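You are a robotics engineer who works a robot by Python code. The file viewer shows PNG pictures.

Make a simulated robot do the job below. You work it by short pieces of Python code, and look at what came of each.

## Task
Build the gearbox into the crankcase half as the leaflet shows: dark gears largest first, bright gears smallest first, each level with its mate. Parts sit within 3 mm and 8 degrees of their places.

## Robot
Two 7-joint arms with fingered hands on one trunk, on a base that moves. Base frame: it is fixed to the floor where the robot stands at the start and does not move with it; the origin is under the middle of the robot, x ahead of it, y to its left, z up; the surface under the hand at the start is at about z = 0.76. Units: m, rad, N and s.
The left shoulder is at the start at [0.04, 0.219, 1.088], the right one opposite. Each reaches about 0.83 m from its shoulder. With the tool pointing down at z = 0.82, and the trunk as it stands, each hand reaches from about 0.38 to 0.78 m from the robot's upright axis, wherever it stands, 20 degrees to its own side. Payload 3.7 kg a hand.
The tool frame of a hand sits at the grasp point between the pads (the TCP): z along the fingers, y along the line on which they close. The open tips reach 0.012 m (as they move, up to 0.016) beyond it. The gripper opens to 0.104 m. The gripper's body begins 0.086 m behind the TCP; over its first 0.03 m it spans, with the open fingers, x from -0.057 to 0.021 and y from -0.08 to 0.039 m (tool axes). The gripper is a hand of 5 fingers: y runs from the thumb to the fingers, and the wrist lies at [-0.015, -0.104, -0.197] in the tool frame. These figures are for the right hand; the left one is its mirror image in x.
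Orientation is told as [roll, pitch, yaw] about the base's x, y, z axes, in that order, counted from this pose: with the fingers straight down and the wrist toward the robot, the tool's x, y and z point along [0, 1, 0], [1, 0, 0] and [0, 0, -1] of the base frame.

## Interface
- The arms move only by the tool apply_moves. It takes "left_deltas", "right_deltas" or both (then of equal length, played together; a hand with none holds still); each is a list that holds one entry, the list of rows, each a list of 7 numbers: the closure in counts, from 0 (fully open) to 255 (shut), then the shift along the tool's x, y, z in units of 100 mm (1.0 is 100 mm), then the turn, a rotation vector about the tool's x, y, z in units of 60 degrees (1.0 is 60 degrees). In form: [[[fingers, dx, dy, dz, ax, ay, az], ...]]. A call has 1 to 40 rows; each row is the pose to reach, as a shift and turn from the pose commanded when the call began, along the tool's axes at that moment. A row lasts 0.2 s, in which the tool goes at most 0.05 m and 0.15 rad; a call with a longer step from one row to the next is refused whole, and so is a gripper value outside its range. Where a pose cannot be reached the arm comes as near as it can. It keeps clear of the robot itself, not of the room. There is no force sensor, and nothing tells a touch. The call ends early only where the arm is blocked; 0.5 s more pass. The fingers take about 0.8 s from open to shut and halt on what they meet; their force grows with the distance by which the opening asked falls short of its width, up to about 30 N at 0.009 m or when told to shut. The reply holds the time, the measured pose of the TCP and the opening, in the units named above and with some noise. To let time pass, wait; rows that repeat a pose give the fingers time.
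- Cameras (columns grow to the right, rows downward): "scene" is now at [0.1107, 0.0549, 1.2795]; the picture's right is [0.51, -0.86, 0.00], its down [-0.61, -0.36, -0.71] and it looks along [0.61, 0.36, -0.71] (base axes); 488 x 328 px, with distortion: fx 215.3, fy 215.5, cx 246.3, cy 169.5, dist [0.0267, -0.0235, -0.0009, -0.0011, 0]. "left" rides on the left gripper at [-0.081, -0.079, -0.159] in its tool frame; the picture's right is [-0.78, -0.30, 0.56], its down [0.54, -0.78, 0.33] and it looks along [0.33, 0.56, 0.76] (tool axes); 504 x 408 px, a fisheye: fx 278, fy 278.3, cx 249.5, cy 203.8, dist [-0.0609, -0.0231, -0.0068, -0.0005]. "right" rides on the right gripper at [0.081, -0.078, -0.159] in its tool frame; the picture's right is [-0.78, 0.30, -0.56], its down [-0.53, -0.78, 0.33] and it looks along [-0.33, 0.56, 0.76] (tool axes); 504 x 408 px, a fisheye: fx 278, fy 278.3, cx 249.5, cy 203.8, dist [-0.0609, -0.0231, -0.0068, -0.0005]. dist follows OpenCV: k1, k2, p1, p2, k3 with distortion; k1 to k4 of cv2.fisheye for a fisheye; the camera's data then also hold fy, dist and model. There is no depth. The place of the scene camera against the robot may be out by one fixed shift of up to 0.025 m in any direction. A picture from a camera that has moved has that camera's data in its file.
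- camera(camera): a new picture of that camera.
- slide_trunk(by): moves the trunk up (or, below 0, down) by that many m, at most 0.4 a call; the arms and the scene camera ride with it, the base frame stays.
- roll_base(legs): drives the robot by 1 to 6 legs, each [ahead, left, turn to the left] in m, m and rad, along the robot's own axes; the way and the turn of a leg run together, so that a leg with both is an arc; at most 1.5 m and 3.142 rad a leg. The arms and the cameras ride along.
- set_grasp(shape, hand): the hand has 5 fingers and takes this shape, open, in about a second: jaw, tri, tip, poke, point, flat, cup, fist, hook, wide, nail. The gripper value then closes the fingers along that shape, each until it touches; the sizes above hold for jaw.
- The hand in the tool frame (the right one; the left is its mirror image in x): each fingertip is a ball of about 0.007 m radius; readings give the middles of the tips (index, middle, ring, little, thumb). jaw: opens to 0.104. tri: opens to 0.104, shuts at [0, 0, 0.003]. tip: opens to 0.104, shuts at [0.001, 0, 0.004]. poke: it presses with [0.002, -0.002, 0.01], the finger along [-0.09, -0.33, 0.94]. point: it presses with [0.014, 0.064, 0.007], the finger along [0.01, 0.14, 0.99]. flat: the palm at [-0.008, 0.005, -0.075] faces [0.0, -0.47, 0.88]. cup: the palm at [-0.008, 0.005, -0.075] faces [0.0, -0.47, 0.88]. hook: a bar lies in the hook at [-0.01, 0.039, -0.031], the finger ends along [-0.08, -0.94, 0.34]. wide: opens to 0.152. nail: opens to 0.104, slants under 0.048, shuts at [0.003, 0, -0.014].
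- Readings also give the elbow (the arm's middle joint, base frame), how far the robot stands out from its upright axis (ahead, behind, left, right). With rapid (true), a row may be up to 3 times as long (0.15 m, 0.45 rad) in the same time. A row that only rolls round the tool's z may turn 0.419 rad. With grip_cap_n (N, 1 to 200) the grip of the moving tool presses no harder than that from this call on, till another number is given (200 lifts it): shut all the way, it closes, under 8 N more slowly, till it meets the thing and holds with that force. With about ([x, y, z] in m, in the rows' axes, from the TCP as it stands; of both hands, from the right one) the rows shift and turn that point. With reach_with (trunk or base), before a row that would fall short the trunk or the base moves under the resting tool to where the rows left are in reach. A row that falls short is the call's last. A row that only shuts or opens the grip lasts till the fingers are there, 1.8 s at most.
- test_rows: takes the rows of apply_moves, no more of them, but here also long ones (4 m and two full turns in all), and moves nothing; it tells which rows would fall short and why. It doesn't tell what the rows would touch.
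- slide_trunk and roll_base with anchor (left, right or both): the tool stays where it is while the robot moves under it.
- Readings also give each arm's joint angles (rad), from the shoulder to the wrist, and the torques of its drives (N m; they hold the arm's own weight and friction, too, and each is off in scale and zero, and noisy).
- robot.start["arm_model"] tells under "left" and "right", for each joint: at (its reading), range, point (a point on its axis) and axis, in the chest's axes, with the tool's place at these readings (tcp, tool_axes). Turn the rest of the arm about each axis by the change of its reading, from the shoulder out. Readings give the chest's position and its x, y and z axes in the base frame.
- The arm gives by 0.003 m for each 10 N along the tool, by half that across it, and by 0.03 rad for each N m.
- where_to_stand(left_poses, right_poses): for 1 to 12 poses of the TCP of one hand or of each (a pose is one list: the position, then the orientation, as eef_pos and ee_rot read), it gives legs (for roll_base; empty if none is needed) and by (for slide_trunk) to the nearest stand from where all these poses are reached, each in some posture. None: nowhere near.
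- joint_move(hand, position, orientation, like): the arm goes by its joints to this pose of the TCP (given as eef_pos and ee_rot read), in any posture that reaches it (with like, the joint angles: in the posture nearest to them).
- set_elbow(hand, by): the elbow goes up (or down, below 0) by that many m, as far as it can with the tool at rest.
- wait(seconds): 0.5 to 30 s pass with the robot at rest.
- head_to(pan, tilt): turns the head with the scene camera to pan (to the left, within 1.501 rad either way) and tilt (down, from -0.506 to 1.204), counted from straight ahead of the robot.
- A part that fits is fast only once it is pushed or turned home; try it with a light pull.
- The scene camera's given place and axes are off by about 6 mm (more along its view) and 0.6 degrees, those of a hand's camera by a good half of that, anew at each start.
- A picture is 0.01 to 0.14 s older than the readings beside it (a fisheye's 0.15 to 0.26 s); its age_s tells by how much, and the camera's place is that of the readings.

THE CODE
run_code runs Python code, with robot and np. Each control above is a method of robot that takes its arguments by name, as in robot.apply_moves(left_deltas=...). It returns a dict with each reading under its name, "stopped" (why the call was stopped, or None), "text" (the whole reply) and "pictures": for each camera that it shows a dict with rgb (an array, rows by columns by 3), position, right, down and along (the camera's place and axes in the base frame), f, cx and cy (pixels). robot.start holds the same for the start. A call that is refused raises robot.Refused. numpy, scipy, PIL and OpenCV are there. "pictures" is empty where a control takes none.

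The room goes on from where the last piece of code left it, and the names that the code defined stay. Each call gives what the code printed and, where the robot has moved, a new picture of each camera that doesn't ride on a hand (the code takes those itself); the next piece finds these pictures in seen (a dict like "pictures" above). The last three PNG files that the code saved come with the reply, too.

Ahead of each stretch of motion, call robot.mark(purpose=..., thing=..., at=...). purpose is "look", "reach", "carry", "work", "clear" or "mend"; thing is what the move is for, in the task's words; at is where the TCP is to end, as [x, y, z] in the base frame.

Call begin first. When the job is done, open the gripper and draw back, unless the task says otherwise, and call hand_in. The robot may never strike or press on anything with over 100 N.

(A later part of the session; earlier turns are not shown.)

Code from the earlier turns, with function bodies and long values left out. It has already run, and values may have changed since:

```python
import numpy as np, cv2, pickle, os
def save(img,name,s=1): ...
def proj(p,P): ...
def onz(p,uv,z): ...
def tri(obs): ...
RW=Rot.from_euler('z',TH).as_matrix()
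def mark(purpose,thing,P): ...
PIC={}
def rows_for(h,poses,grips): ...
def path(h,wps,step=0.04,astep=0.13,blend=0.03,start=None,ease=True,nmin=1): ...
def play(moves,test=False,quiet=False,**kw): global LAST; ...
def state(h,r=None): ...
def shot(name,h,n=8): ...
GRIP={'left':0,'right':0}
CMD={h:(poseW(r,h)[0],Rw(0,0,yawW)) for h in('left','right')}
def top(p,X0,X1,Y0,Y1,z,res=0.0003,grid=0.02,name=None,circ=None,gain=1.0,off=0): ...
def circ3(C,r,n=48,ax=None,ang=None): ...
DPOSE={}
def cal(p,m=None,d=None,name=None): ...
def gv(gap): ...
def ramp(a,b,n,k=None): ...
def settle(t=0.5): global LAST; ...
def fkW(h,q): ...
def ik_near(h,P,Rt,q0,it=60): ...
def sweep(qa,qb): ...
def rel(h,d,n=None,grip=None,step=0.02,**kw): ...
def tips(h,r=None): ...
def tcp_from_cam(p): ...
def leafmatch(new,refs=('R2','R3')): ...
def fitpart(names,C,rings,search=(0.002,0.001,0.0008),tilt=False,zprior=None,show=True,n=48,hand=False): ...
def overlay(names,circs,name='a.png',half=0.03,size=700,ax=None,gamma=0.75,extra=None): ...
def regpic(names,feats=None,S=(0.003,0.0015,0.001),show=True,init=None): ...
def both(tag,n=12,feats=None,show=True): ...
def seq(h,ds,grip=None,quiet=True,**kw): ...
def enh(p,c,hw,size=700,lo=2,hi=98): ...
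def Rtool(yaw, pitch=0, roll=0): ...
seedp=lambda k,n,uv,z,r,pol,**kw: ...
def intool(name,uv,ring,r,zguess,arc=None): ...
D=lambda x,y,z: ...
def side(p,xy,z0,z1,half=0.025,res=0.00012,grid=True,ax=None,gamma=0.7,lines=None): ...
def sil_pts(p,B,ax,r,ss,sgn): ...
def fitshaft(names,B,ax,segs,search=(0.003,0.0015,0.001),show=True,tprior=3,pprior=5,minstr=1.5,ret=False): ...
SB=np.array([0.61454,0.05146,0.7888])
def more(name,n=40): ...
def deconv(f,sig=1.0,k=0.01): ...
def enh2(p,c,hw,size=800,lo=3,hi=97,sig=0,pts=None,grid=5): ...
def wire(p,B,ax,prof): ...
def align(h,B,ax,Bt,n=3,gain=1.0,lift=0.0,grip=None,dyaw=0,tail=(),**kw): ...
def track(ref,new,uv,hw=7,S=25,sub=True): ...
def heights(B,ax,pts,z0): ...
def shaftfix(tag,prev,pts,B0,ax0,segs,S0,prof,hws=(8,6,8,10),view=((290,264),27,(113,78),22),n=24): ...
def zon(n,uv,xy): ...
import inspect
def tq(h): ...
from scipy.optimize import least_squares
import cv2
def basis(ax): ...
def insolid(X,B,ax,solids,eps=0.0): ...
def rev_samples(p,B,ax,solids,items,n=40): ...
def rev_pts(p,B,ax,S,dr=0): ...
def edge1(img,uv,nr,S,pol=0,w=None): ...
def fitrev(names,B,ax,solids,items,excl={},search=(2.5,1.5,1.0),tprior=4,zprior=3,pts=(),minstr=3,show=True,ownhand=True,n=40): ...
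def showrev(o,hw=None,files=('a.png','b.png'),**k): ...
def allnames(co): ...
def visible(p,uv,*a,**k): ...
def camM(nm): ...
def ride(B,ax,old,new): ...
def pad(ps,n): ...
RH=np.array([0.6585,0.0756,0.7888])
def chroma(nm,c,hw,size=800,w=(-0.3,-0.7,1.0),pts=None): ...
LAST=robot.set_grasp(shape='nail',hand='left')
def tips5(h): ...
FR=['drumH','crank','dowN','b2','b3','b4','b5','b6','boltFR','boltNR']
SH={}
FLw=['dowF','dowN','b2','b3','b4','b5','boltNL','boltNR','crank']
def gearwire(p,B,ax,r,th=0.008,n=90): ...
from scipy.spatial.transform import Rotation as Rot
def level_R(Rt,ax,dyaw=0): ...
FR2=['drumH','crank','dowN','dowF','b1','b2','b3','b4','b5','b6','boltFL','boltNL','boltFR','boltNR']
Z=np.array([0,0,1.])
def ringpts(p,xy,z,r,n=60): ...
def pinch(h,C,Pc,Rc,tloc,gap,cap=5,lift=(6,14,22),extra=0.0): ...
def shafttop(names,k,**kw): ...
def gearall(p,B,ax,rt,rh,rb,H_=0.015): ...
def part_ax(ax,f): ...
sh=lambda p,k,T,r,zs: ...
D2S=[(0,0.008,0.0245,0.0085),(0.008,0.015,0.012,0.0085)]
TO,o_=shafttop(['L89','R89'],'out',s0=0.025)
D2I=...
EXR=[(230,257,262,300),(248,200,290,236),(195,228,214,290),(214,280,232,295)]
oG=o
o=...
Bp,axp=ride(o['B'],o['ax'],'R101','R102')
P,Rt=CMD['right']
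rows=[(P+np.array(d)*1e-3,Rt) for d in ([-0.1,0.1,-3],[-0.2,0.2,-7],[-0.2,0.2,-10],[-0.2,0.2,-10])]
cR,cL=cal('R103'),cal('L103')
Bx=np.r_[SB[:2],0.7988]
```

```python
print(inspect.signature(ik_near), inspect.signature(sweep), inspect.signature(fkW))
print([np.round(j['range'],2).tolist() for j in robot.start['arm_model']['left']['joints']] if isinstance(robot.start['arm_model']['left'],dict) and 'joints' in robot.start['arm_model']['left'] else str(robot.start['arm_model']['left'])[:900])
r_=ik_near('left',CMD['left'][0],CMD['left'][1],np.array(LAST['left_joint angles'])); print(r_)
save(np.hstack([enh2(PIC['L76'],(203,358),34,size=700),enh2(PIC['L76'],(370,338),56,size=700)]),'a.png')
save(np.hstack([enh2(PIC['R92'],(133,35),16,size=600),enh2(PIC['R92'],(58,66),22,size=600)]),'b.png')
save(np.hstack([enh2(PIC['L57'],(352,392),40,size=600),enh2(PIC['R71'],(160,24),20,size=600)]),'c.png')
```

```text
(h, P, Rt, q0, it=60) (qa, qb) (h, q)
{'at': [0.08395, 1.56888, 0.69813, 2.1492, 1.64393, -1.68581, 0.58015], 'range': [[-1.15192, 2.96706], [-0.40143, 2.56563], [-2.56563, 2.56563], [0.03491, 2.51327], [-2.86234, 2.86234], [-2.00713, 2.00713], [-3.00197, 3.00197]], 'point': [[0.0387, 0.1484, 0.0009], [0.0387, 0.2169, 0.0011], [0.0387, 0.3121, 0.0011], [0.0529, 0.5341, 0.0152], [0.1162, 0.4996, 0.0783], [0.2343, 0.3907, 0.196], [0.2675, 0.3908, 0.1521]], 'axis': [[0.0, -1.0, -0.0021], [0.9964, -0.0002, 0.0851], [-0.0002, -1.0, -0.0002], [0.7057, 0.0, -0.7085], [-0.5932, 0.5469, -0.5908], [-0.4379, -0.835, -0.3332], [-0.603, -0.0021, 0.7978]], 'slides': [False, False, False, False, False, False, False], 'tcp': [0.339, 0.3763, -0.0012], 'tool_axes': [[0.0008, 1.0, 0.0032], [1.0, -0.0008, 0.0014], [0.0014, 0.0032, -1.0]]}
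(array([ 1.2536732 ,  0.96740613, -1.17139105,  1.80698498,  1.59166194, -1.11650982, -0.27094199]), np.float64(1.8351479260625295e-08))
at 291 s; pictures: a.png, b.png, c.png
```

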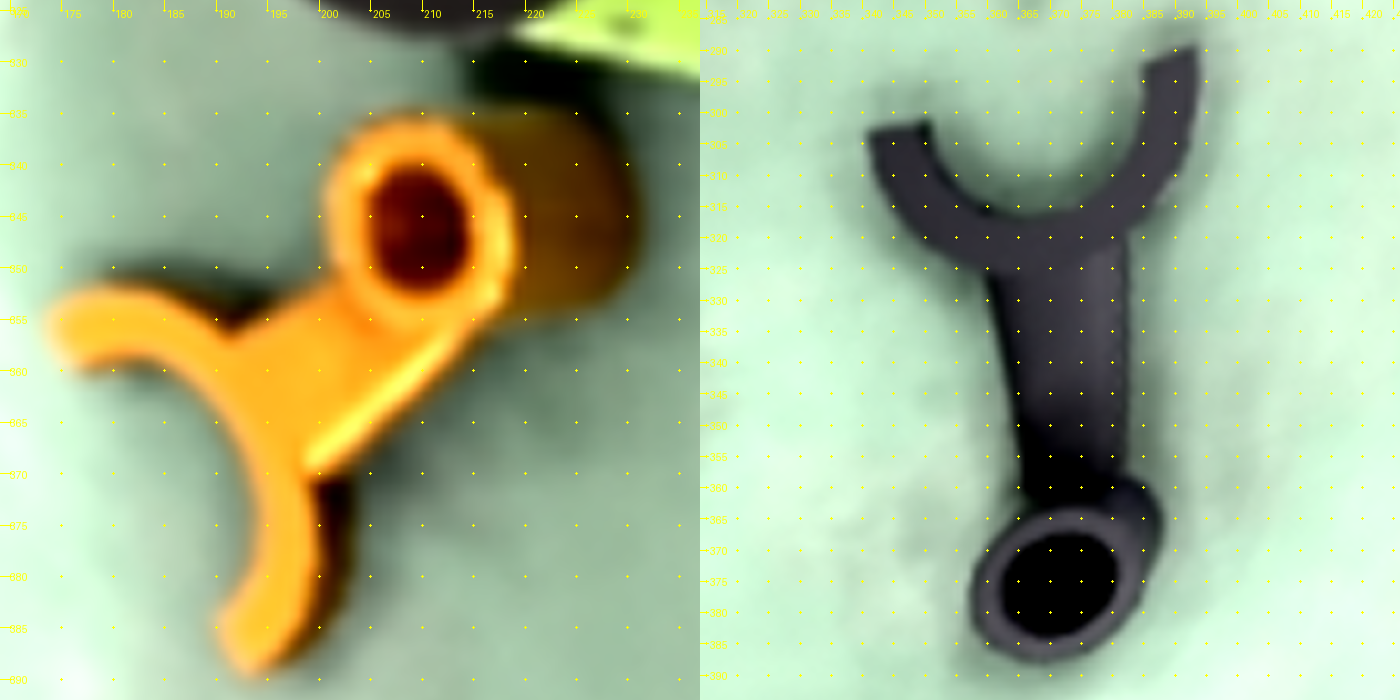

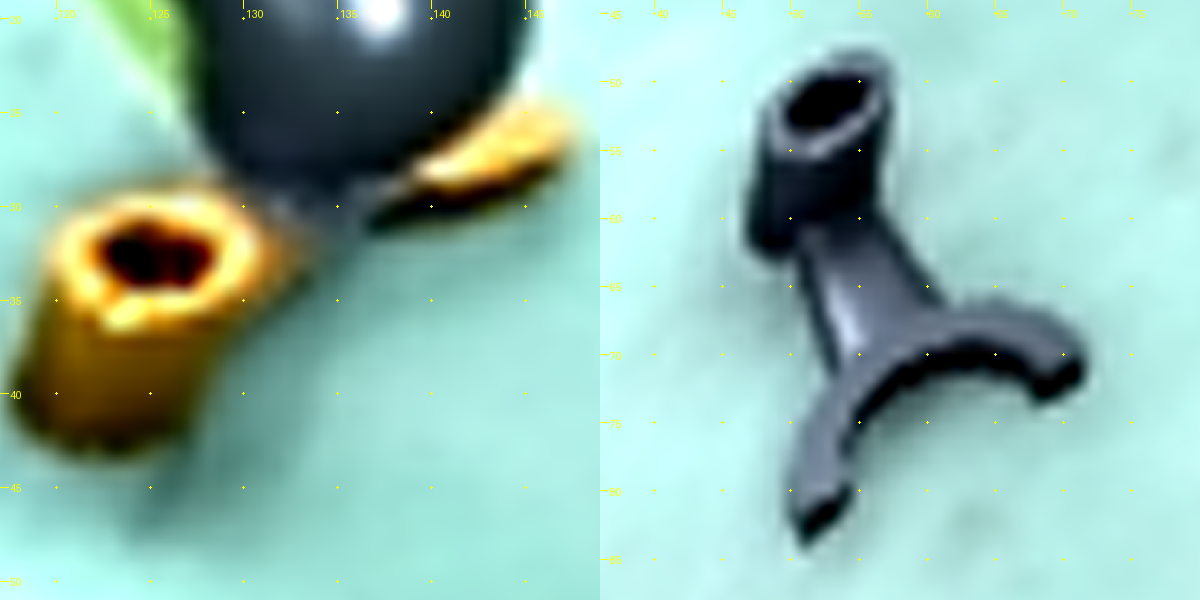

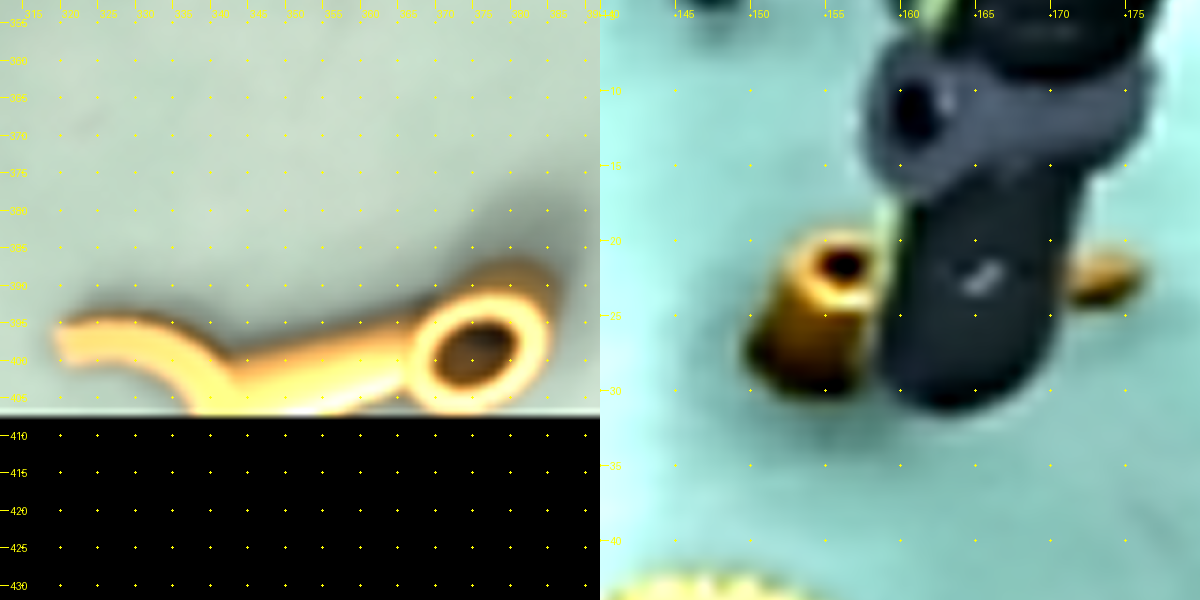

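```python
regpic(['L76'],feats=['dowF','dowN','b1','b2','b3','b4','boltNL','boltFL','crank'],show=False)
def T3(lab,obs):
    X,res=tri([(cal(n),uv) for n,uv in obs]); print(lab,np.round(X,4),res); return X
bT=T3('brass boss top',[('L76',(209.7,346.3)),('R92',(125.2,32.6)),('L57',(374.6,399.5))])
bA=T3('brass prong A',[('L76',(175.6,357)),('R92',(145,25.3)),('L57',(319.5,397.8))])
kT=T3('black boss top',[('L76',(371.5,375.3)),('R92',(52.8,51.5))])
kA=T3('black prong far',[('L76',(346,302.2)),('R92',(70,70.3))])
kB=T3('black prong near',[('L76',(389.3,290.7)),('R92',(52.2,80.6))])
save(top(cal('L76'),0.525,0.72,0.34,0.47,0.7705,res=0.00018),'a.png')
AMl=robot.start['arm_model']['left']; rg=np.array(AMl['range'])
q0=np.array(LAST['left_joint angles'])
for lab,Pp in (('pick',(0.662,0.408,0.765)),('place',(0.6585,0.0757,0.83))):
    for sg in (1,-1):
        q,e=ik_near('left',np.array(Pp),Rtool(-60),q0); out=[]
        for y in range(-60,-60+sg*215,sg*5):
            q,e=ik_near('left',np.array(Pp),Rtool(y),q)
            m=np.minimum(q-rg[:,0],rg[:,1]-q)
            if y%20==0: out.append((y,round(float(e),4),round(float(m.min()),2),int(m.argmin())+1))
            if e>0.003: out.append(('stop',y)); break
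        print(lab,out)
```

```text
brass boss top [0.6614 0.408  0.783 ] [[-0.3, 0.7], [-0.2, -0.1], [0.4, -0.9]]
brass prong A [0.7077 0.434  0.7719] [[0.3, 1.2], [0.9, -0.1], [1.3, -0.3]]
black boss top [0.5468 0.4066 0.7832] [[-0.7, -0.0], [-0.2, 0.1]]
black prong far [0.5717 0.364  0.7727] [[-0.8, -0.0], [-0.3, 0.2]]
black prong near [0.545  0.357  0.7724] [[-0.1, -0.0], [-0.0, 0.0]]
pick [(-60, 0.0, 0.96, 6), (-40, 0.0, 1.01, 4), (-20, 0.0, 0.85, 4), (0, 0.0, 0.76, 4), (20, 0.0, 0.72, 4), (40, 0.0, 0.5, 6), (60, 0.0, 0.25, 6), (80, 0.0, 0.06, 6), (100, 0.0, 0.04, 6), (120, 0.0, 0.04, 6), (140, 0.0, 0.04, 6)]
pick [(-60, 0.0, 0.96, 6), (-80, 0.0, 0.69, 6), (-100, 0.0, 0.44, 6), (-120, 0.0, 0.22, 6), (-140, 0.0003, 0.06, 6), ('stop', -150)]
place [(-60, 0.0, 0.84, 2), (-40, 0.0, 0.83, 2), (-20, 0.0, 0.68, 6), (0, 0.0, 0.44, 6), (20, 0.0, 0.22, 6), (40, 0.0, 0.04, 6), (60, 0.0, 0.04, 6), (80, 0.0, 0.04, 6), (100, 0.0, 0.04, 6), ('stop', 115)]
place [(-60, 0.0, 0.84, 2), (-80, 0.0, 0.79, 2), (-100, 0.0, 0.68, 2), (-120, 0.0, 0.47, 6), (-140, 0.0, 0.24, 6), ('stop', -155)]
at 291 s; pictures: a.png
```

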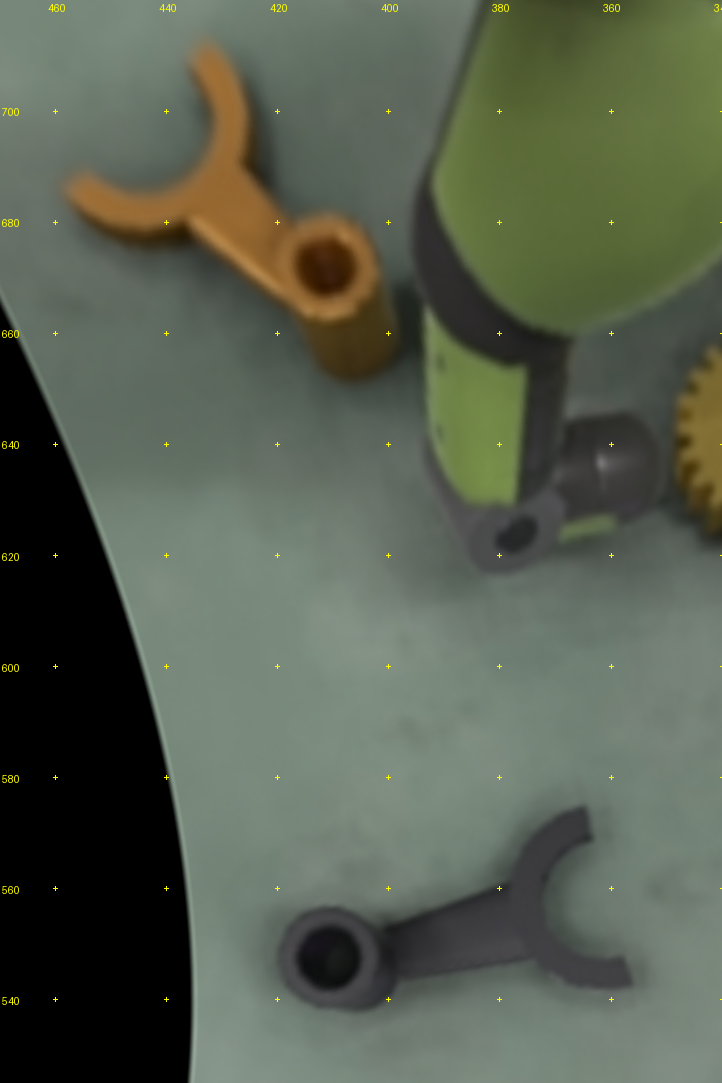

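```python
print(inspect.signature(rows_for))
BK=np.array([0.6614,0.408,0.783])
for y0 in (75,90,105,135):
    y1=y0-196
    P,R0_=CMD['left']
    poses=[(np.array([0.64,0.33,0.87]),Rtool(-10)),(np.array([0.655,0.39,0.85]),Rtool((y0-10)/2)),(np.r_[BK[:2],0.82],Rtool(y0)),(np.r_[BK[:2],0.765],Rtool(y0)),(np.r_[BK[:2],0.83],Rtool(y0))]
    for f_r in (0.25,0.5,0.75,1.0):
        poses.append((np.array([0.66,0.408+(0.0757-0.408)*f_r,0.89]),Rtool(y0-196*f_r)))
    poses.append((np.array([0.6585,0.0757,0.82]),Rtool(y1)))
    print('==',y0)
    try:
        rows=rows_for('left',poses,[GRIP['left']]*len(poses))
        r=robot.test_rows(left_deltas=[rows]); print(r['text'][:700])
    except Exception as e: print('ERR',str(e)[:400])
```

```text
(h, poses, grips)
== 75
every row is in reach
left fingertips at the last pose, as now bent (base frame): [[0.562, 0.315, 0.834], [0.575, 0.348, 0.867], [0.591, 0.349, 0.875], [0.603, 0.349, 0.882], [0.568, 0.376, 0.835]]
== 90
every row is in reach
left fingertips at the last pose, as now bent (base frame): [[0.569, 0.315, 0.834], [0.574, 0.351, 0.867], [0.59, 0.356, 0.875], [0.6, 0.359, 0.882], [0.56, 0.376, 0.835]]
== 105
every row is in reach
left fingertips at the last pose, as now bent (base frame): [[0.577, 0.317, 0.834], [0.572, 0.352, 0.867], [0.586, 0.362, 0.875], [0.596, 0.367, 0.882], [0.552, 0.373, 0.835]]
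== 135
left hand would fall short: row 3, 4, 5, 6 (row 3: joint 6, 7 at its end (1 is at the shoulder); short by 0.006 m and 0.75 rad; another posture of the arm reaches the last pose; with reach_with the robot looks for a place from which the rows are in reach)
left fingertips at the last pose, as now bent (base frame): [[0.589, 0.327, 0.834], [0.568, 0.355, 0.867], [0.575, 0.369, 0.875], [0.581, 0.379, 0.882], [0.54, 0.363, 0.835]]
at 291 s; pictures: scene
```

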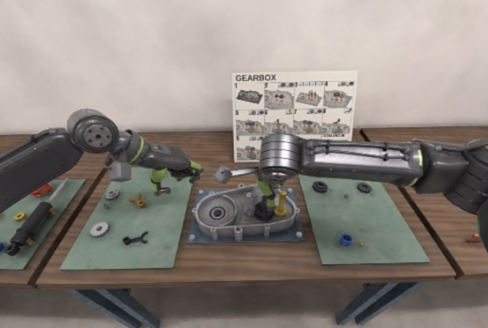

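```python
P,R0_=CMD['right']; WR=np.array([0.62,-0.14,0.865])
pr=path('right',[(np.array([P[0],P[1],0.905]),R0_),(np.array([0.618,-0.06,0.905]),Rtool(32)),(WR,Rtool(50))],blend=0.02)
RG=Rtool(90,2); G=np.r_[BK[:2],0.784]-RG@np.array([-0.0025,-0.001,-0.012])*np.array([1,1,0])
pl=path('left',[(np.array([0.635,0.32,0.87]),Rtool(-10)),(np.array([0.652,0.38,0.845]),Rtool(45,1)),(np.r_[G[:2],0.815],RG),(G,RG)],blend=0.015,astep=0.14)
n=max(len(pl),len(pr)); print(len(pl),len(pr))
mv={'left':(pad(pl,n),ramp(gv(0.046),gv(0.030),n,4)),'right':(pad(pr,n),gv(0.036))}
play(mv,test=True)
mark('reach','brass fork',np.r_[G[:2],0.763])
play(mv,quiet=True); settle(); state('left'); state('right'); print(LAST['stopped'],np.round(np.array(LAST['left_elbow'])@RW,3))
shot('L104','left',16)
p=cal('L104'); Pc,Rc=tcp_from_cam(p); print(np.round((CMD['left'][0]-Pc)*1e3,1))
save(PIC['L104']['rgb'],'a.png',2); save(enh2(PIC['L104'],(268,240),55),'b.png')
```

```text
22 10
every row is in reach
left fingertips at the last pose, as now bent (base frame): [[0.415, 0.676, 0.797], [0.419, 0.642, 0.831], [0.406, 0.632, 0.839], [0.396, 0.627, 0.846], [0.44, 0.62, 0.8]]
right fingertips at the last pose, as now bent (base frame): [[0.627, 0.157, 0.879], [0.63, 0.126, 0.913], [0.644, 0.119, 0.92], [0.656, 0.115, 0.926], [0.614, 0.107, 0.88]]
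left t 297.3 P [0.6596 0.4091 0.7862] rpy [ 0.1  2.2 89.9] err mm [0.7 0.6 2.2] deg [-0.18  0.11 -0.1 ] gap 0.03 q [1.222, 0.719, -1.372, 1.468, 0.852, -1.909, 2.243]
right t 297.3 P [ 0.6186 -0.1394  0.8624] rpy [ 0.3  0.1 49.7] err mm [-1.4  0.6 -2.6] deg [ 0.1   0.29 -0.32] gap 0.0362 q [1.375, 1.093, -1.421, 1.833, 1.59, -0.932, -0.182]
None [0.413 0.494 1.01 ]
[-0.2 -1.1 -1.2]
at 297 s; pictures: scene, a.png, b.png
```

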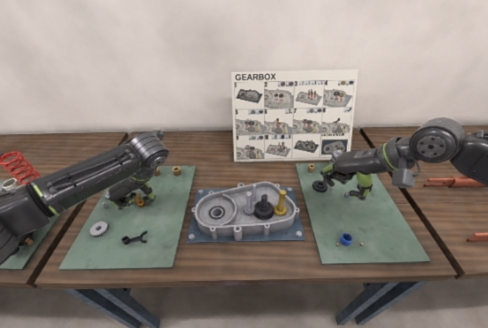

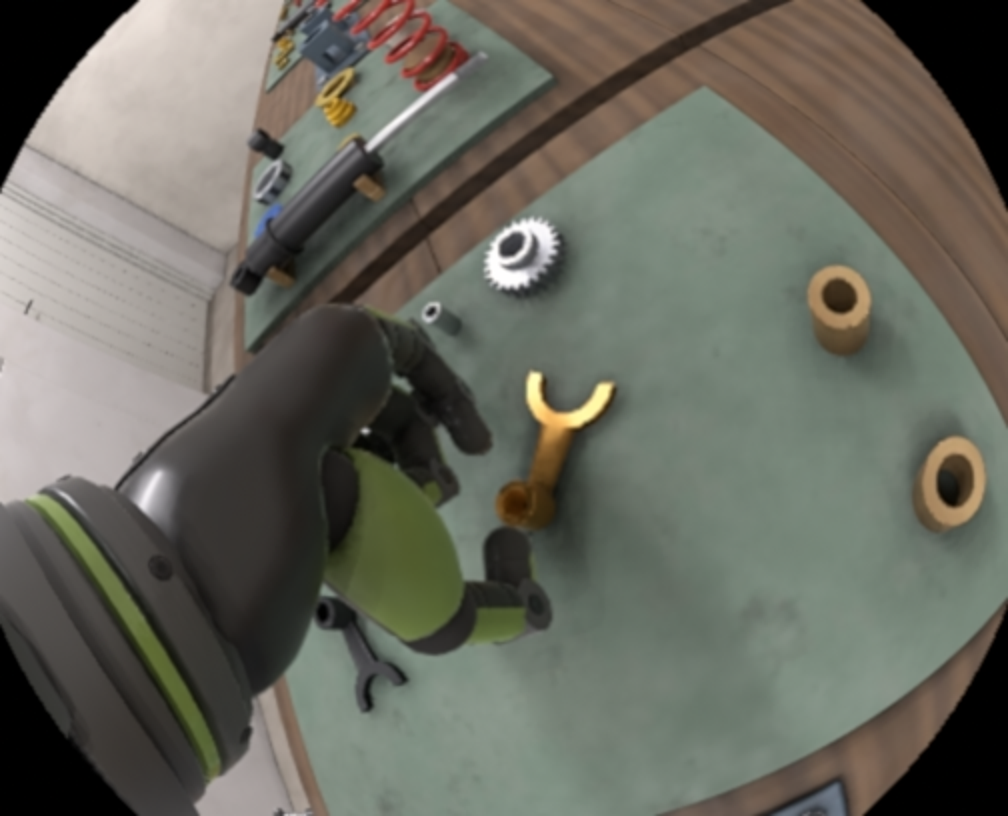

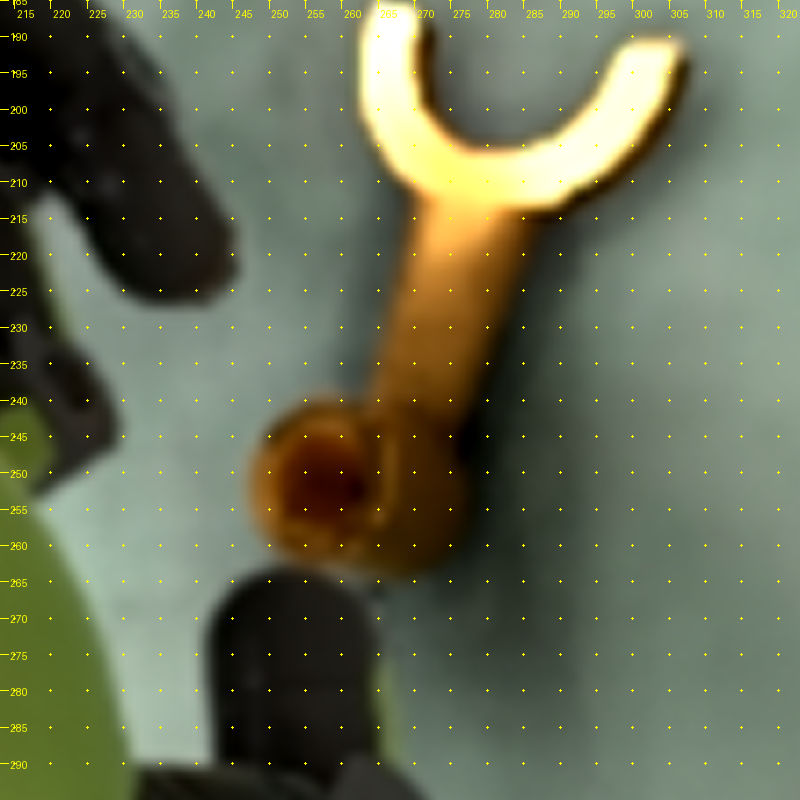

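```python
X=T3('boss top',[('L104',(257.2,251.2)),('L76',(209.7,346.3))])
T3('B3 top',[('L104',(256,122.5)),('R92',(130,3))]) if False else None
for z in (0.782,0.783):
    X=onz(p,(257.2,251.2),z); print(np.round(X,4),np.round((X-Pc)@Rc*1e3,1))
def forkwire(B,ax,az,D_,ri,ro,h=0.0155,t=0.005,zb=0.0,rb=0.0048,rB=0.0083,w0=0.0045,w1=0.0065,span=90):
    u=np.array([np.cos(np.radians(az)),np.sin(np.radians(az)),0]); u=u-ax*(u@ax); u/=np.linalg.norm(u); v=np.cross(ax,u)
    a=np.linspace(0,2*np.pi,36,endpoint=False)[:,None]; L=[B+ax*h+r*(np.cos(a)*u+np.sin(a)*v) for r in (rb,rB)]+[B+rB*(np.cos(a)*u+np.sin(a)*v)]
    a=np.radians(np.linspace(180-span,180+span,30))[:,None]; C=B+u*D_+ax*(zb+t)
    L+=[C+r*(np.cos(a)*u+np.sin(a)*v) for r in (ri,ro)]
    s=np.linspace(0,1,14)[:,None]
    for sg in (1,-1): L.append(B+ax*(zb+t)+u*(0.008+s*(D_-ro-0.008))+sg*v*(w0+s*(w1-w0)))
    return np.vstack(L)
Bk=np.array([0.6614,0.408,0.7672])
W_=forkwire(Bk,Z,45.3,0.0502,0.0125,0.0177)
save(np.hstack([enh2(PIC['L104'],(275,225),46,size=700,pts=proj(p,W_)),enh2(PIC['L76'],(203,360),36,size=700,pts=proj(cal('L76'),W_))]),'a.png')
```

```text
boss top [0.6611 0.4078 0.7833] [[0.3, 0.6], [-0.3, 0.6]]
[0.6604 0.409  0.782 ] [-1.3 -0.6  3.3]
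[0.6609 0.4085 0.783 ] [-1.8 -1.1  2.3]
at 297 s; pictures: a.png
```

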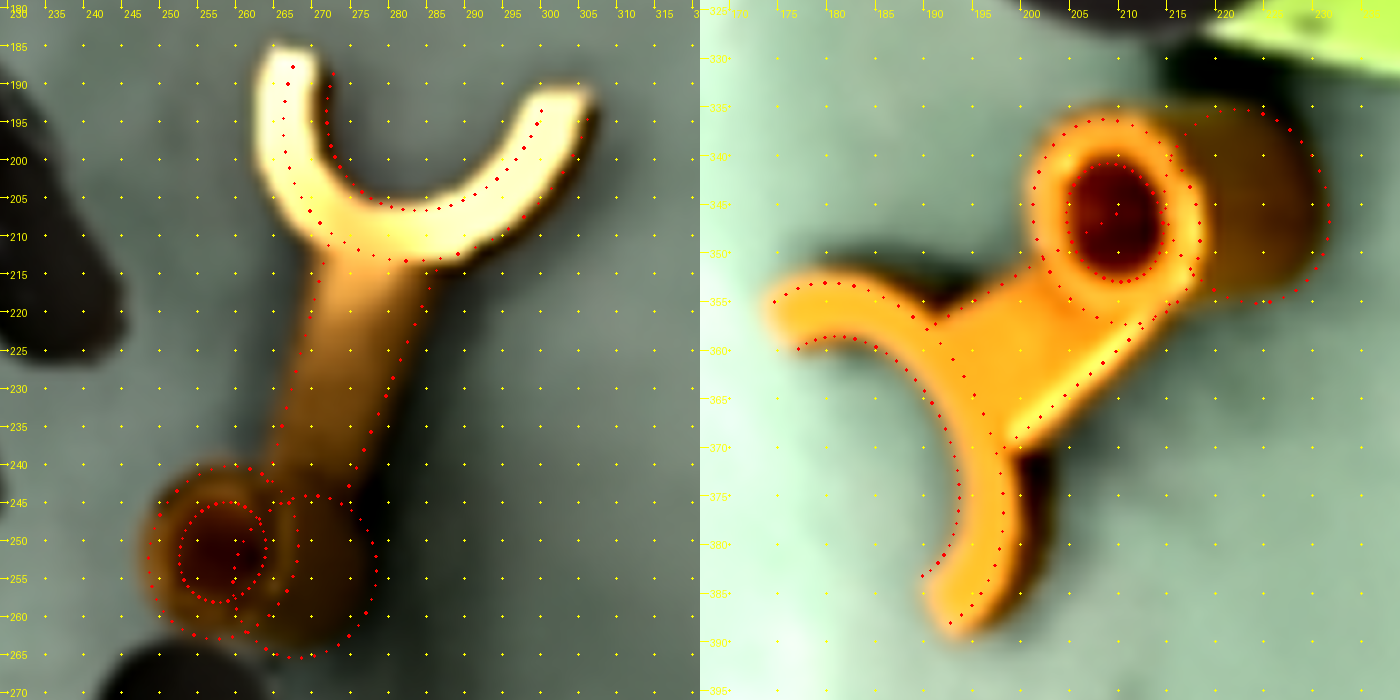

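```python
X=onz(p,(257.2,251.2),0.7828)
pinch('left',X,Pc,Rc,(-2.3,-1.0,-20.5),0.030,cap=7)
shot('L105','left',8)
mark('carry','brass fork',(RH[0],RH[1],0.81))
seq('left',[[0,0,5],[0,0,12],[0,0,20]])
shot('L106','left',16); print(tips5('left'))
save(np.hstack([enh2(PIC['L105'],(258,222),48,size=700),enh2(PIC['L106'],(258,222),48,size=700)]),'a.png')
```

```text
left t 299.8 P [0.6567 0.4075 0.7613] rpy [ 0.   1.9 90. ] err mm [-1.5 -0.2  0.2] deg [0.05 0.   0.02] gap 0.0128 q [1.18, 0.705, -1.382, 1.443, 0.824, -1.869, 2.258]
{'left_joint torques': [13.6, 2.2, 5.0, 1.5, -0.0, -0.1, -0.2]}
left t 301.3 P [0.6588 0.4066 0.7801] rpy [ 0.2  2.1 90. ] err mm [ 0.5 -1.1 -1. ] deg [-0.06  0.23  0.01] gap 0.0112 q [1.206, 0.712, -1.363, 1.466, 0.838, -1.911, 2.246]
[[ -2.6  13.5 -13.4]
 [  9.1  -1.4 -58.9]
 [ 26.5  -3.5 -65.9]
 [ 37.2  -5.3 -69.8]
 [ -3.  -14.3 -15.5]]
at 301 s; pictures: scene, a.png
```

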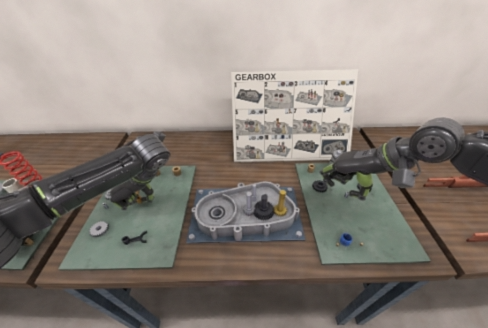

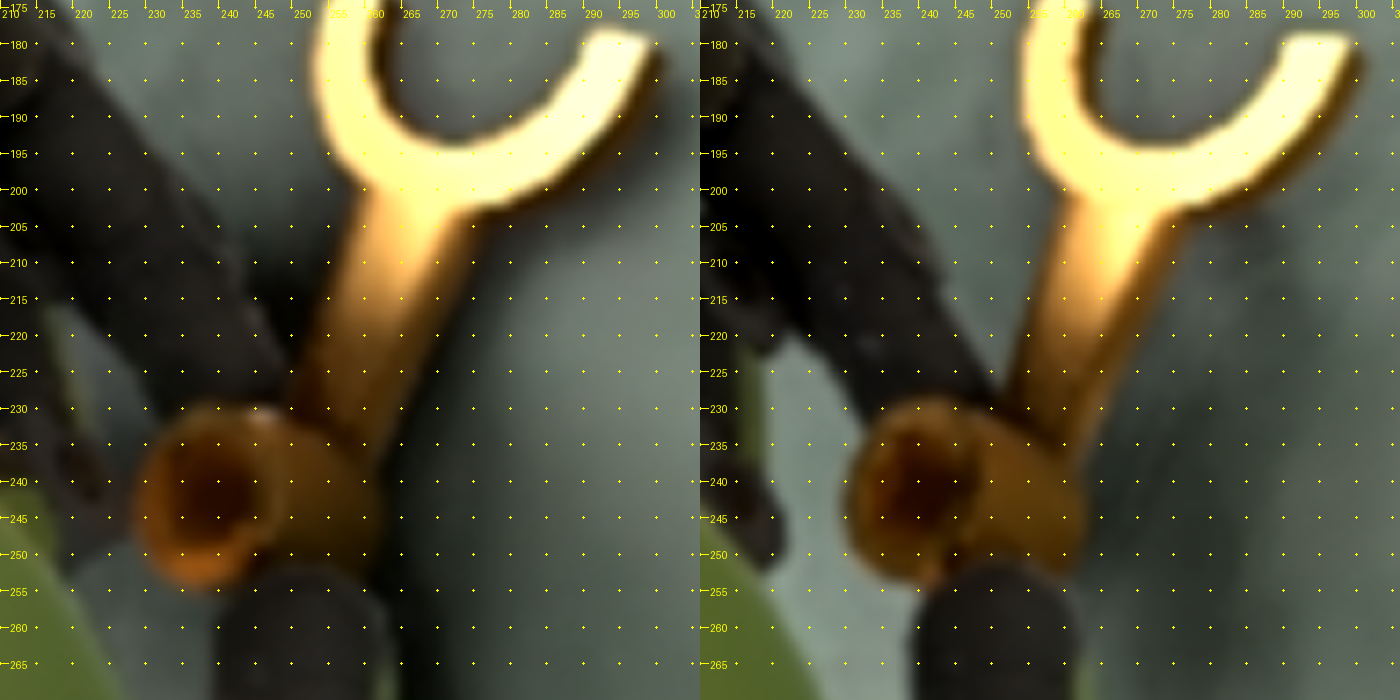

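```python
p=cal('L106'); Pc,Rc=tcp_from_cam(p)
Tt=onz(p,(239.3,241.8),Pc[2]+0.0205); Bk=Tt-Z*0.0158
Cc=onz(p,(275.6,177.5),Bk[2]+0.005); az0=np.degrees(np.arctan2(Cc[1]-Bk[1],Cc[0]-Bk[0])); print(np.round((Bk-Pc)@Rc*1e3,1),az0,np.linalg.norm((Cc-Bk)[:2]))
W_=forkwire(Bk,Z,az0,0.0502,0.013,0.0185); save(enh2(PIC['L106'],(262,212),50,pts=proj(p,W_)),'c.png')
AZB=np.degrees(np.arctan2(SB[1]-RH[1],SB[0]-RH[0]))-360*0; print(AZB)
dy=AZB-az0; print(dy); assert -205<dy<-187
bt=(Bk-Pc)@Rc; P,R0_=CMD['left']
Rz=lambda d: Rot.from_euler('z',d,degrees=True).as_matrix()
Rt=Rz(dy)@R0_; TR=SH['rod']
H=np.r_[TR[:2],0.863]-Rt@bt
wps=[(P+np.array([0,-0.005,0.055]),Rz(dy*0.15)@R0_),(np.array([0.66,0.32,0.875]),Rz(dy*0.42)@R0_),(np.array([0.662,0.22,0.888]),Rz(dy*0.72)@R0_),(np.array([H[0],H[1]+0.02,0.888]),Rt),(np.r_[H[:2],0.884],Rt),(H,Rt)]
ps=path('left',wps,blend=0.012,astep=0.135); print(len(ps))
play({'left':(ps,None)},test=True)
play({'left':(ps,None)},quiet=True); settle(); state('left'); print(LAST['stopped'])
shot('L107','left',24); shot('R107','right',24)
regpic(['L107'],feats=FR2); regpic(['R107'],feats=FR)
save(PIC['L107']['rgb'],'a.png',2); save(PIC['R107']['rgb'],'b.png',2)
```

```text
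[-3.1  0.7 -4.7] 41.18420967468432 0.05031071032866024
-151.2272452755221
-192.41145495020643
29
left hand would fall short: row 25, 26, 27, 28, 29 (row 25: joint 3, 6, 7 at its end (1 is at the shoulder); short by 0.007 m and 2.182 rad; another posture of the arm reaches the last pose; with reach_with the robot looks for a place from which the rows are in reach)
left fingertips at the last pose, as now bent (base frame): [[0.569, 0.333, 0.871], [0.578, 0.349, 0.917], [0.594, 0.354, 0.924], [0.604, 0.358, 0.929], [0.563, 0.359, 0.874]]
left t 308.2 P [0.6626 0.0741 0.858 ] rpy [  -0.2    2.2 -102.6] err mm [ 0.6 -1.8 -0.3] deg [ 0.21  0.13 -0.19] gap 0.0114 q [1.365, 0.269, -1.3, 1.11, 1.806, -1.333, -1.016]
None
L107 [-0.    0.33 -0.95] [0.04 0.01 0.13] {'crank': 12.3, 'dowN': 6.2, 'dowF': 14.8, 'b1': 1.5, 'b2': 8.6, 'b3': 8.4, 'b4': 9.6, 'b5': 32.4, 'boltNR': 0.5}
R107 [-0.85  0.76 -0.38] [ 0.04  0.06 -0.06] {'drumH': 4.0, 'crank': 11.8, 'dowN': 1.2, 'b2': 4.5, 'b3': 0.5, 'b4': 4.5, 'b5': 4.2, 'b6': 1.9, 'boltFR': 1.0, 'boltNR': 1.8}
at 308 s; pictures: scene, c.png, a.png, b.png
```

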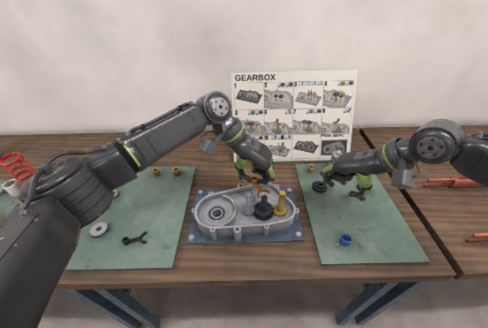

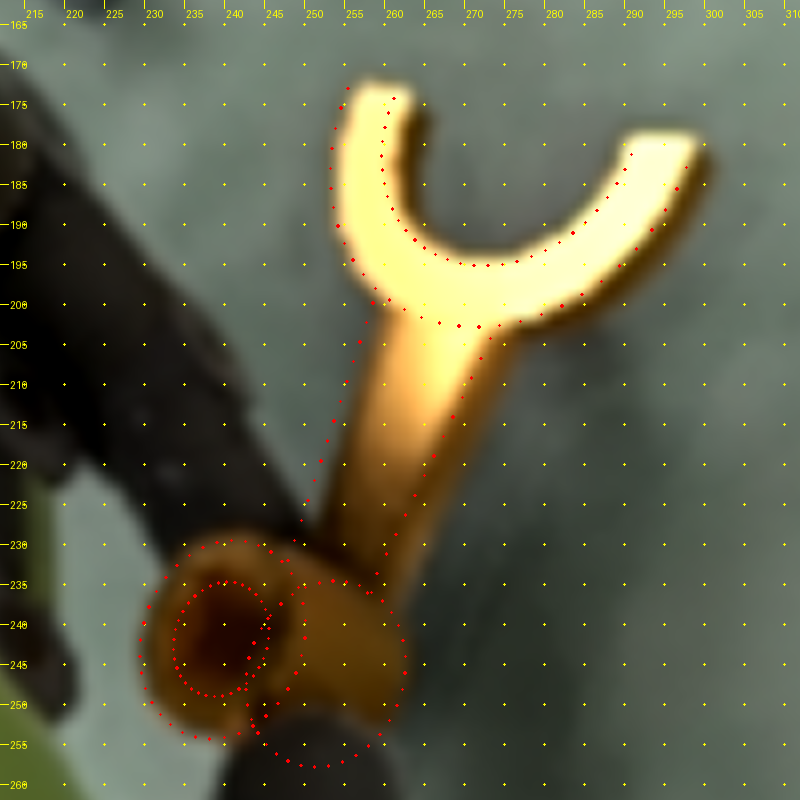

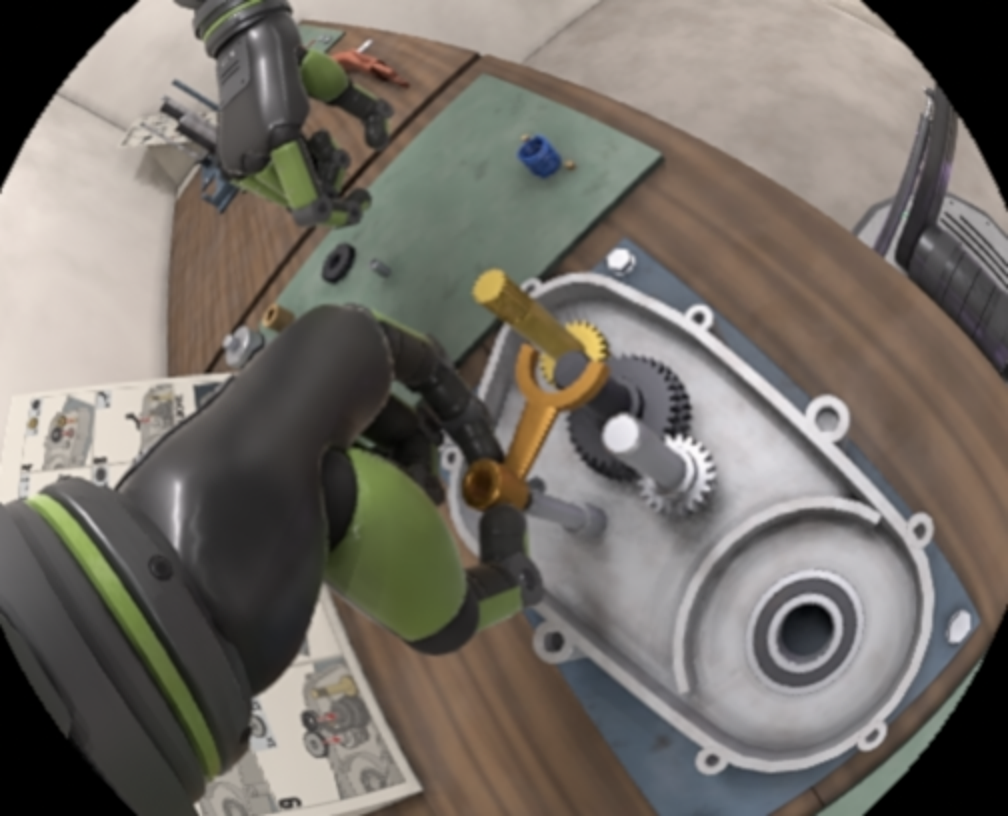

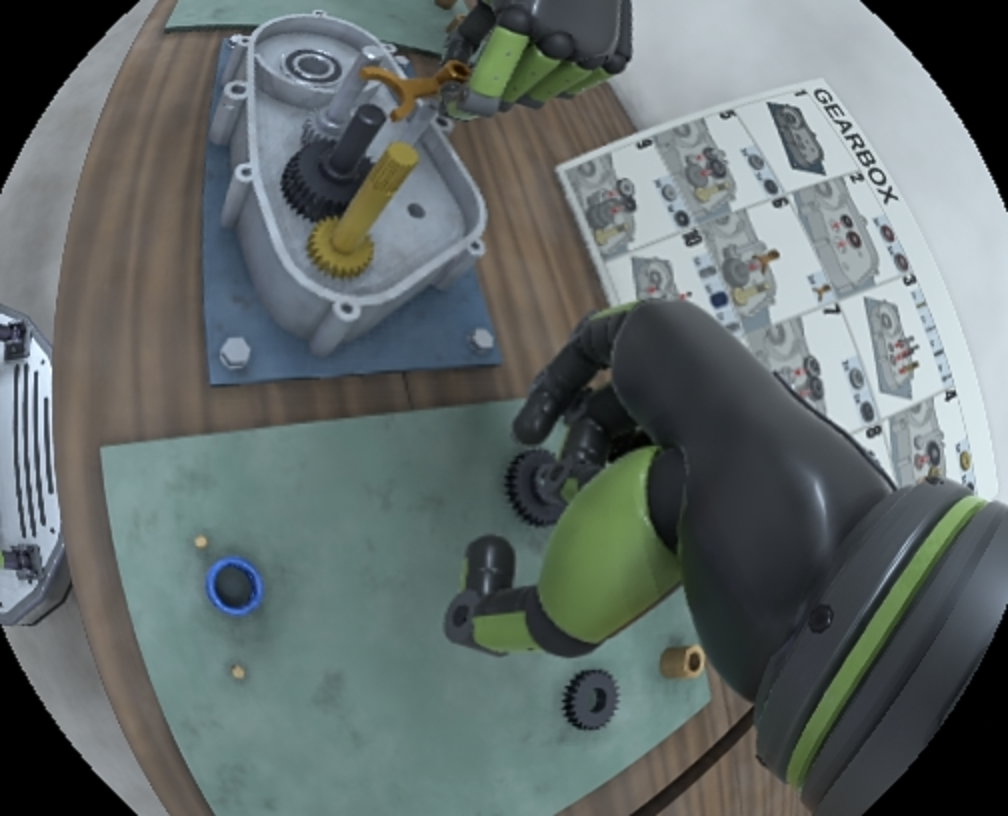

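```python
def forkframe(x):
    ax=np.array([x[3],x[4],1.]); ax/=np.linalg.norm(ax); u=np.array([np.cos(x[5]),np.sin(x[5]),0]); u-=ax*(u@ax); u/=np.linalg.norm(u)
    return x[:3],np.stack([u,np.cross(ax,u),ax],1)
def forksamples(cam,G):
    """cam in the fork's frame; rows: point, outward normal, tangent, group"""
    L=[]; D_,ri,ro,h,t,rB=G['D'],G['ri'],G['ro'],G['h'],G['t'],G['rB']; zb=G.get('zb',0)
    def wall(x,y,nx,ny,z0,z1,g):
        f=(cam[0]-x)*nx+(cam[1]-y)*ny
        L.append([x,y,z0 if f>0 else z1,nx,ny,0,-ny,nx,0,g])
    for a in np.radians(np.arange(96,265,6)):
        c,s=np.cos(a),np.sin(a); wall(D_+ri*c,ri*s,-c,-s,zb,zb+t,0)
        if abs(ro*s)>0.010: wall(D_+ro*c,ro*s,c,s,zb,zb+t,1)
    for s in np.linspace(0.3,0.9,9):
        for sg in (1,-1): wall(0.008+s*(D_-ro-0.008),sg*(G['w0']+s*(G['w1']-G['w0'])),0,sg,zb,zb+t,2)
    for a in np.radians(np.arange(0,360,10)):
        c,s=np.cos(a),np.sin(a); f=(cam[0]-rB*c)*c+(cam[1]-rB*s)*s
        if f<0 or abs(rB*s)>0.006 or c<0: wall(rB*c,rB*s,c,s,0,h,3)
    a0=np.arctan2(cam[1],cam[0]); da=np.arccos(rB/np.hypot(cam[0],cam[1]))
    for sg in (1,-1):
        c,s=np.cos(a0+sg*da),np.sin(a0+sg*da)
        for z in np.linspace(0.002,h-0.002,7): L.append([rB*c,rB*s,z,c,s,0,0,0,1,3])
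    return np.array(L)
def fitfork(names,B,ax,az,G,w,pol,excl={},search=(2.5,1.5,1),tprior=3,zprior=3,minstr=2,pts=(),show=True):
    x=np.r_[B,ax[0]/ax[2],ax[1]/ax[2],np.radians(az),np.zeros(4),np.zeros(len(names))]; x0=x.copy(); cs={n:cal(n) for n in names}
    def world(x,S,k):
        B,M=forkframe(x); d=x[6+S[:,9].astype(int)]+x[10+k]
        return B+(S[:,:3]+S[:,3:6]*d[:,None])@M.T,S[:,3:6]@M.T,S[:,6:9]@M.T
    for Sx in search:
        obs=[]
        for k,nm in enumerate(names):
            p=cs[nm]; B_,M=forkframe(x); S=forksamples((p['position']-B_)@M,G); X,N,T_=world(x,S,k)
            uv=proj(p,X); tg=proj(p,X+T_*1e-4)-uv; tg/=np.linalg.norm(tg,axis=1,keepdims=True); nr=np.stack([tg[:,1],-tg[:,0]],1)
            nr*=np.sign((nr*(proj(p,X+N*1e-4)-uv)).sum(1))[:,None]; ok=np.ones(len(S),bool)
            for bx in excl.get(nm[0],[]):
                if np.ndim(bx)==1: ok&=~((uv[:,0]>bx[0])&(uv[:,1]>bx[1])&(uv[:,0]<bx[2])&(uv[:,1]<bx[3]))
                else: ok&=np.array([cv2.pointPolygonTest(np.array(bx,np.float32),(float(a),float(b)),False)<0 for a,b in uv])
            d,st=edge1(np.asarray(PIC[nm]['rgbf'],float),uv,nr,Sx,pol,w); m=ok&np.isfinite(d)&(st>minstr)
            obs.append((k,nm,S[m],uv[m]+d[m,None]*nr[m],nr[m]))
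        def fn(x): return [((proj(cs[nm],world(x,S,k)[0])-e)*nr).sum(1) for k,nm,S,e,nr in obs]
        def f2(x):
            B_,M=forkframe(x)
            r=np.concatenate(fn(x)+[(proj(cs[nm],B_+M@np.array(q))[0]-np.array(uv))*wt for nm,uv,q,wt in pts]); r=np.sign(r)*0.4*np.sqrt(np.log1p((r/0.4)**2))
            return np.r_[r,0.4*x[6:]/0.0004,0.4*(x[3:5]-x0[3:5])/np.radians(tprior),0.4*(x[2]-x0[2])/(zprior*1e-3)]
        s_=least_squares(f2,x,x_scale=np.r_[[1e-3]*3,0.02,0.02,0.02,[1e-3]*(len(x)-6)]); x=s_.x
    B_,M=forkframe(x); R_=fn(x); sd=np.sqrt(np.diag(np.linalg.inv(s_.jac.T@s_.jac)))*0.4
    if show: print('B',np.round(B_,5),'tilt',np.round(np.degrees(x[3:5]),2),'az',round(np.degrees(x[5]),2),'sd',np.round(sd[:3]*1e3,2),np.round(np.degrees(sd[3:6]),2),[(int((abs(r)<0.5).sum()),len(r)) for r in R_],'dr',np.round(x[6:]*1e3,1))
    return dict(B=B_,ax=M[:,2],u=M[:,0],az=np.degrees(x[5]),C=B_+M[:,0]*G['D'],obs=obs,R=R_,cs=cs,G=G)
def showfork(o,files=('a.png','b.png'),**k):
    G=o['G']
    for (kk,nm,S,e,nr),r,fn_ in zip(o['obs'],o['R'],files):
        uv=proj(o['cs'][nm],forkwire(o['B'],o['ax'],o['az'],G['D'],G['ri'],G['ro'],h=G['h'],t=G['t'],zb=G.get('zb',0),rB=G['rB'],w0=G['w0'],w1=G['w1']))
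        c=np.round((uv.min(0)+uv.max(0))/2).astype(int); h=int((uv.max(0)-uv.min(0)).max()/2+8)
        im=np.ascontiguousarray(enh2(PIC[nm],tuple(c),h,pts=uv,**k)); s=im.shape[0]/(2*h)
        for q,rr in zip(e,r): cv2.circle(im,(int(round((q[0]-c[0]+h)*s)),int(round((q[1]-c[1]+h)*s))),2,(0,255,0) if abs(rr)<0.5 else (255,0,255),-1)
        save(im,fn_)
GB=dict(D=0.0502,ri=0.0128,ro=0.0183,h=0.0158,t=0.005,rB=0.0083,w0=0.0045,w1=0.006)
Bp,axp=ride(Bk,Z,'L106','L107')
o=fitfork(['L107','R107'],Bp,axp,AZB,GB,(1,0,-1),-1,excl={'L':[(268,160,305,180)],'R':[(222,40,240,60)]})
print(np.round((o['B']-TR)*1e3,2),np.round((o['C'][:2]-SB[:2])*1e3,2))
showfork(o)
```

```text
B [0.65699 0.07655 0.86348] tilt [ 4.45 -4.03] az -153.03 sd [0.1  0.13 0.16] [0.27 0.43 0.19] [(62, 101), (68, 89)] dr [-0.5 -0.2 -0.4  0.4 -0.8  0.1]
[-1.83  0.75 12.36] [-2.18  2.17]
at 308 s; pictures: a.png, b.png
```

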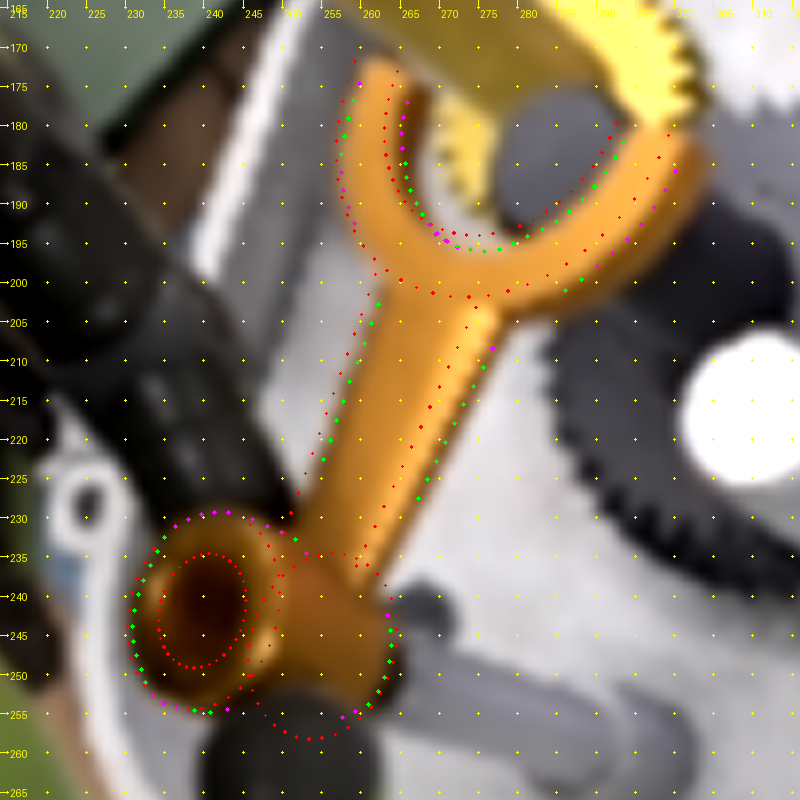

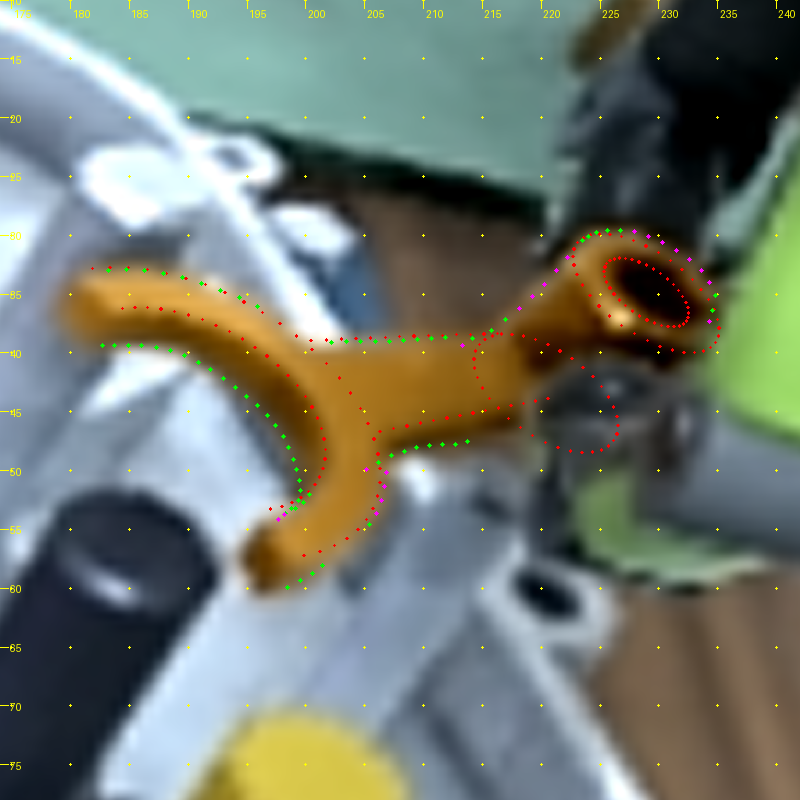

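```python
tA=T3('prong right',[('L107',(262.3,172.8)),('R107',(196.8,55.2))])
tB=T3('prong left',[('L107',(297.3,181.3)),('R107',(180.8,34.3))])
tT=T3('boss top',[('L107',(240.2,241.5)),('R107',(229,34.6))])
def withimg(names,fn_):
    out=[]
    for nm in names:
        q=dict(PIC[nm]); im=np.asarray(q['rgbf'],float); g=fn_(im); q['rgbf']=np.dstack([g]*3); PIC[nm+'h']=q; DPOSE[nm+'h']=DPOSE[nm]; out.append(nm+'h')
    return out
hue=lambda im: 150*(im[...,0]-im[...,2])/(im.sum(-1)+40)
print(list(DPOSE.keys())[-3:])
nh=withimg(['L107','R107'],hue); print(np.allclose(cal(nh[0])['position'],cal('L107')['position']))
o=fitfork(nh,o['B'],o['ax'],o['az'],GB,None,-1,excl={'L':[(264,160,305,184),(266,180,278,192)],'R':[(218,39,240,60),(205,25,224,37)]},minstr=1.5,pts=[('L107h',(240.2,241.5),(0,0,0.0158),2),('R107h',(229,34.6),(0,0,0.0158),2)])
print(np.round((o['B']-TR)*1e3,2),np.round((o['C'][:2]-SB[:2])*1e3,2))
showfork(o)
```

```text
prong right [0.6191 0.0399 0.8682] [[0.9, -0.3], [0.7, 0.1]]
prong left [0.6046 0.0681 0.8709] [[1.2, -0.6], [0.9, 0.1]]
boss top [0.6579 0.0755 0.8794] [[-0.3, 0.1], [-0.2, 0.0]]
['R103', 'L107', 'R107']
True
B [0.65713 0.07599 0.86297] tilt [ 4.41 -3.77] az -154.6 sd [0.09 0.14 0.14] [0.28 0.51 0.21] [(59, 86), (66, 82)] dr [-0.8  1.  -0.4 -0.3 -0.3 -0.4]
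[-1.68  0.2  11.85] [-2.64  2.85]
at 308 s; pictures: a.png, b.png
```

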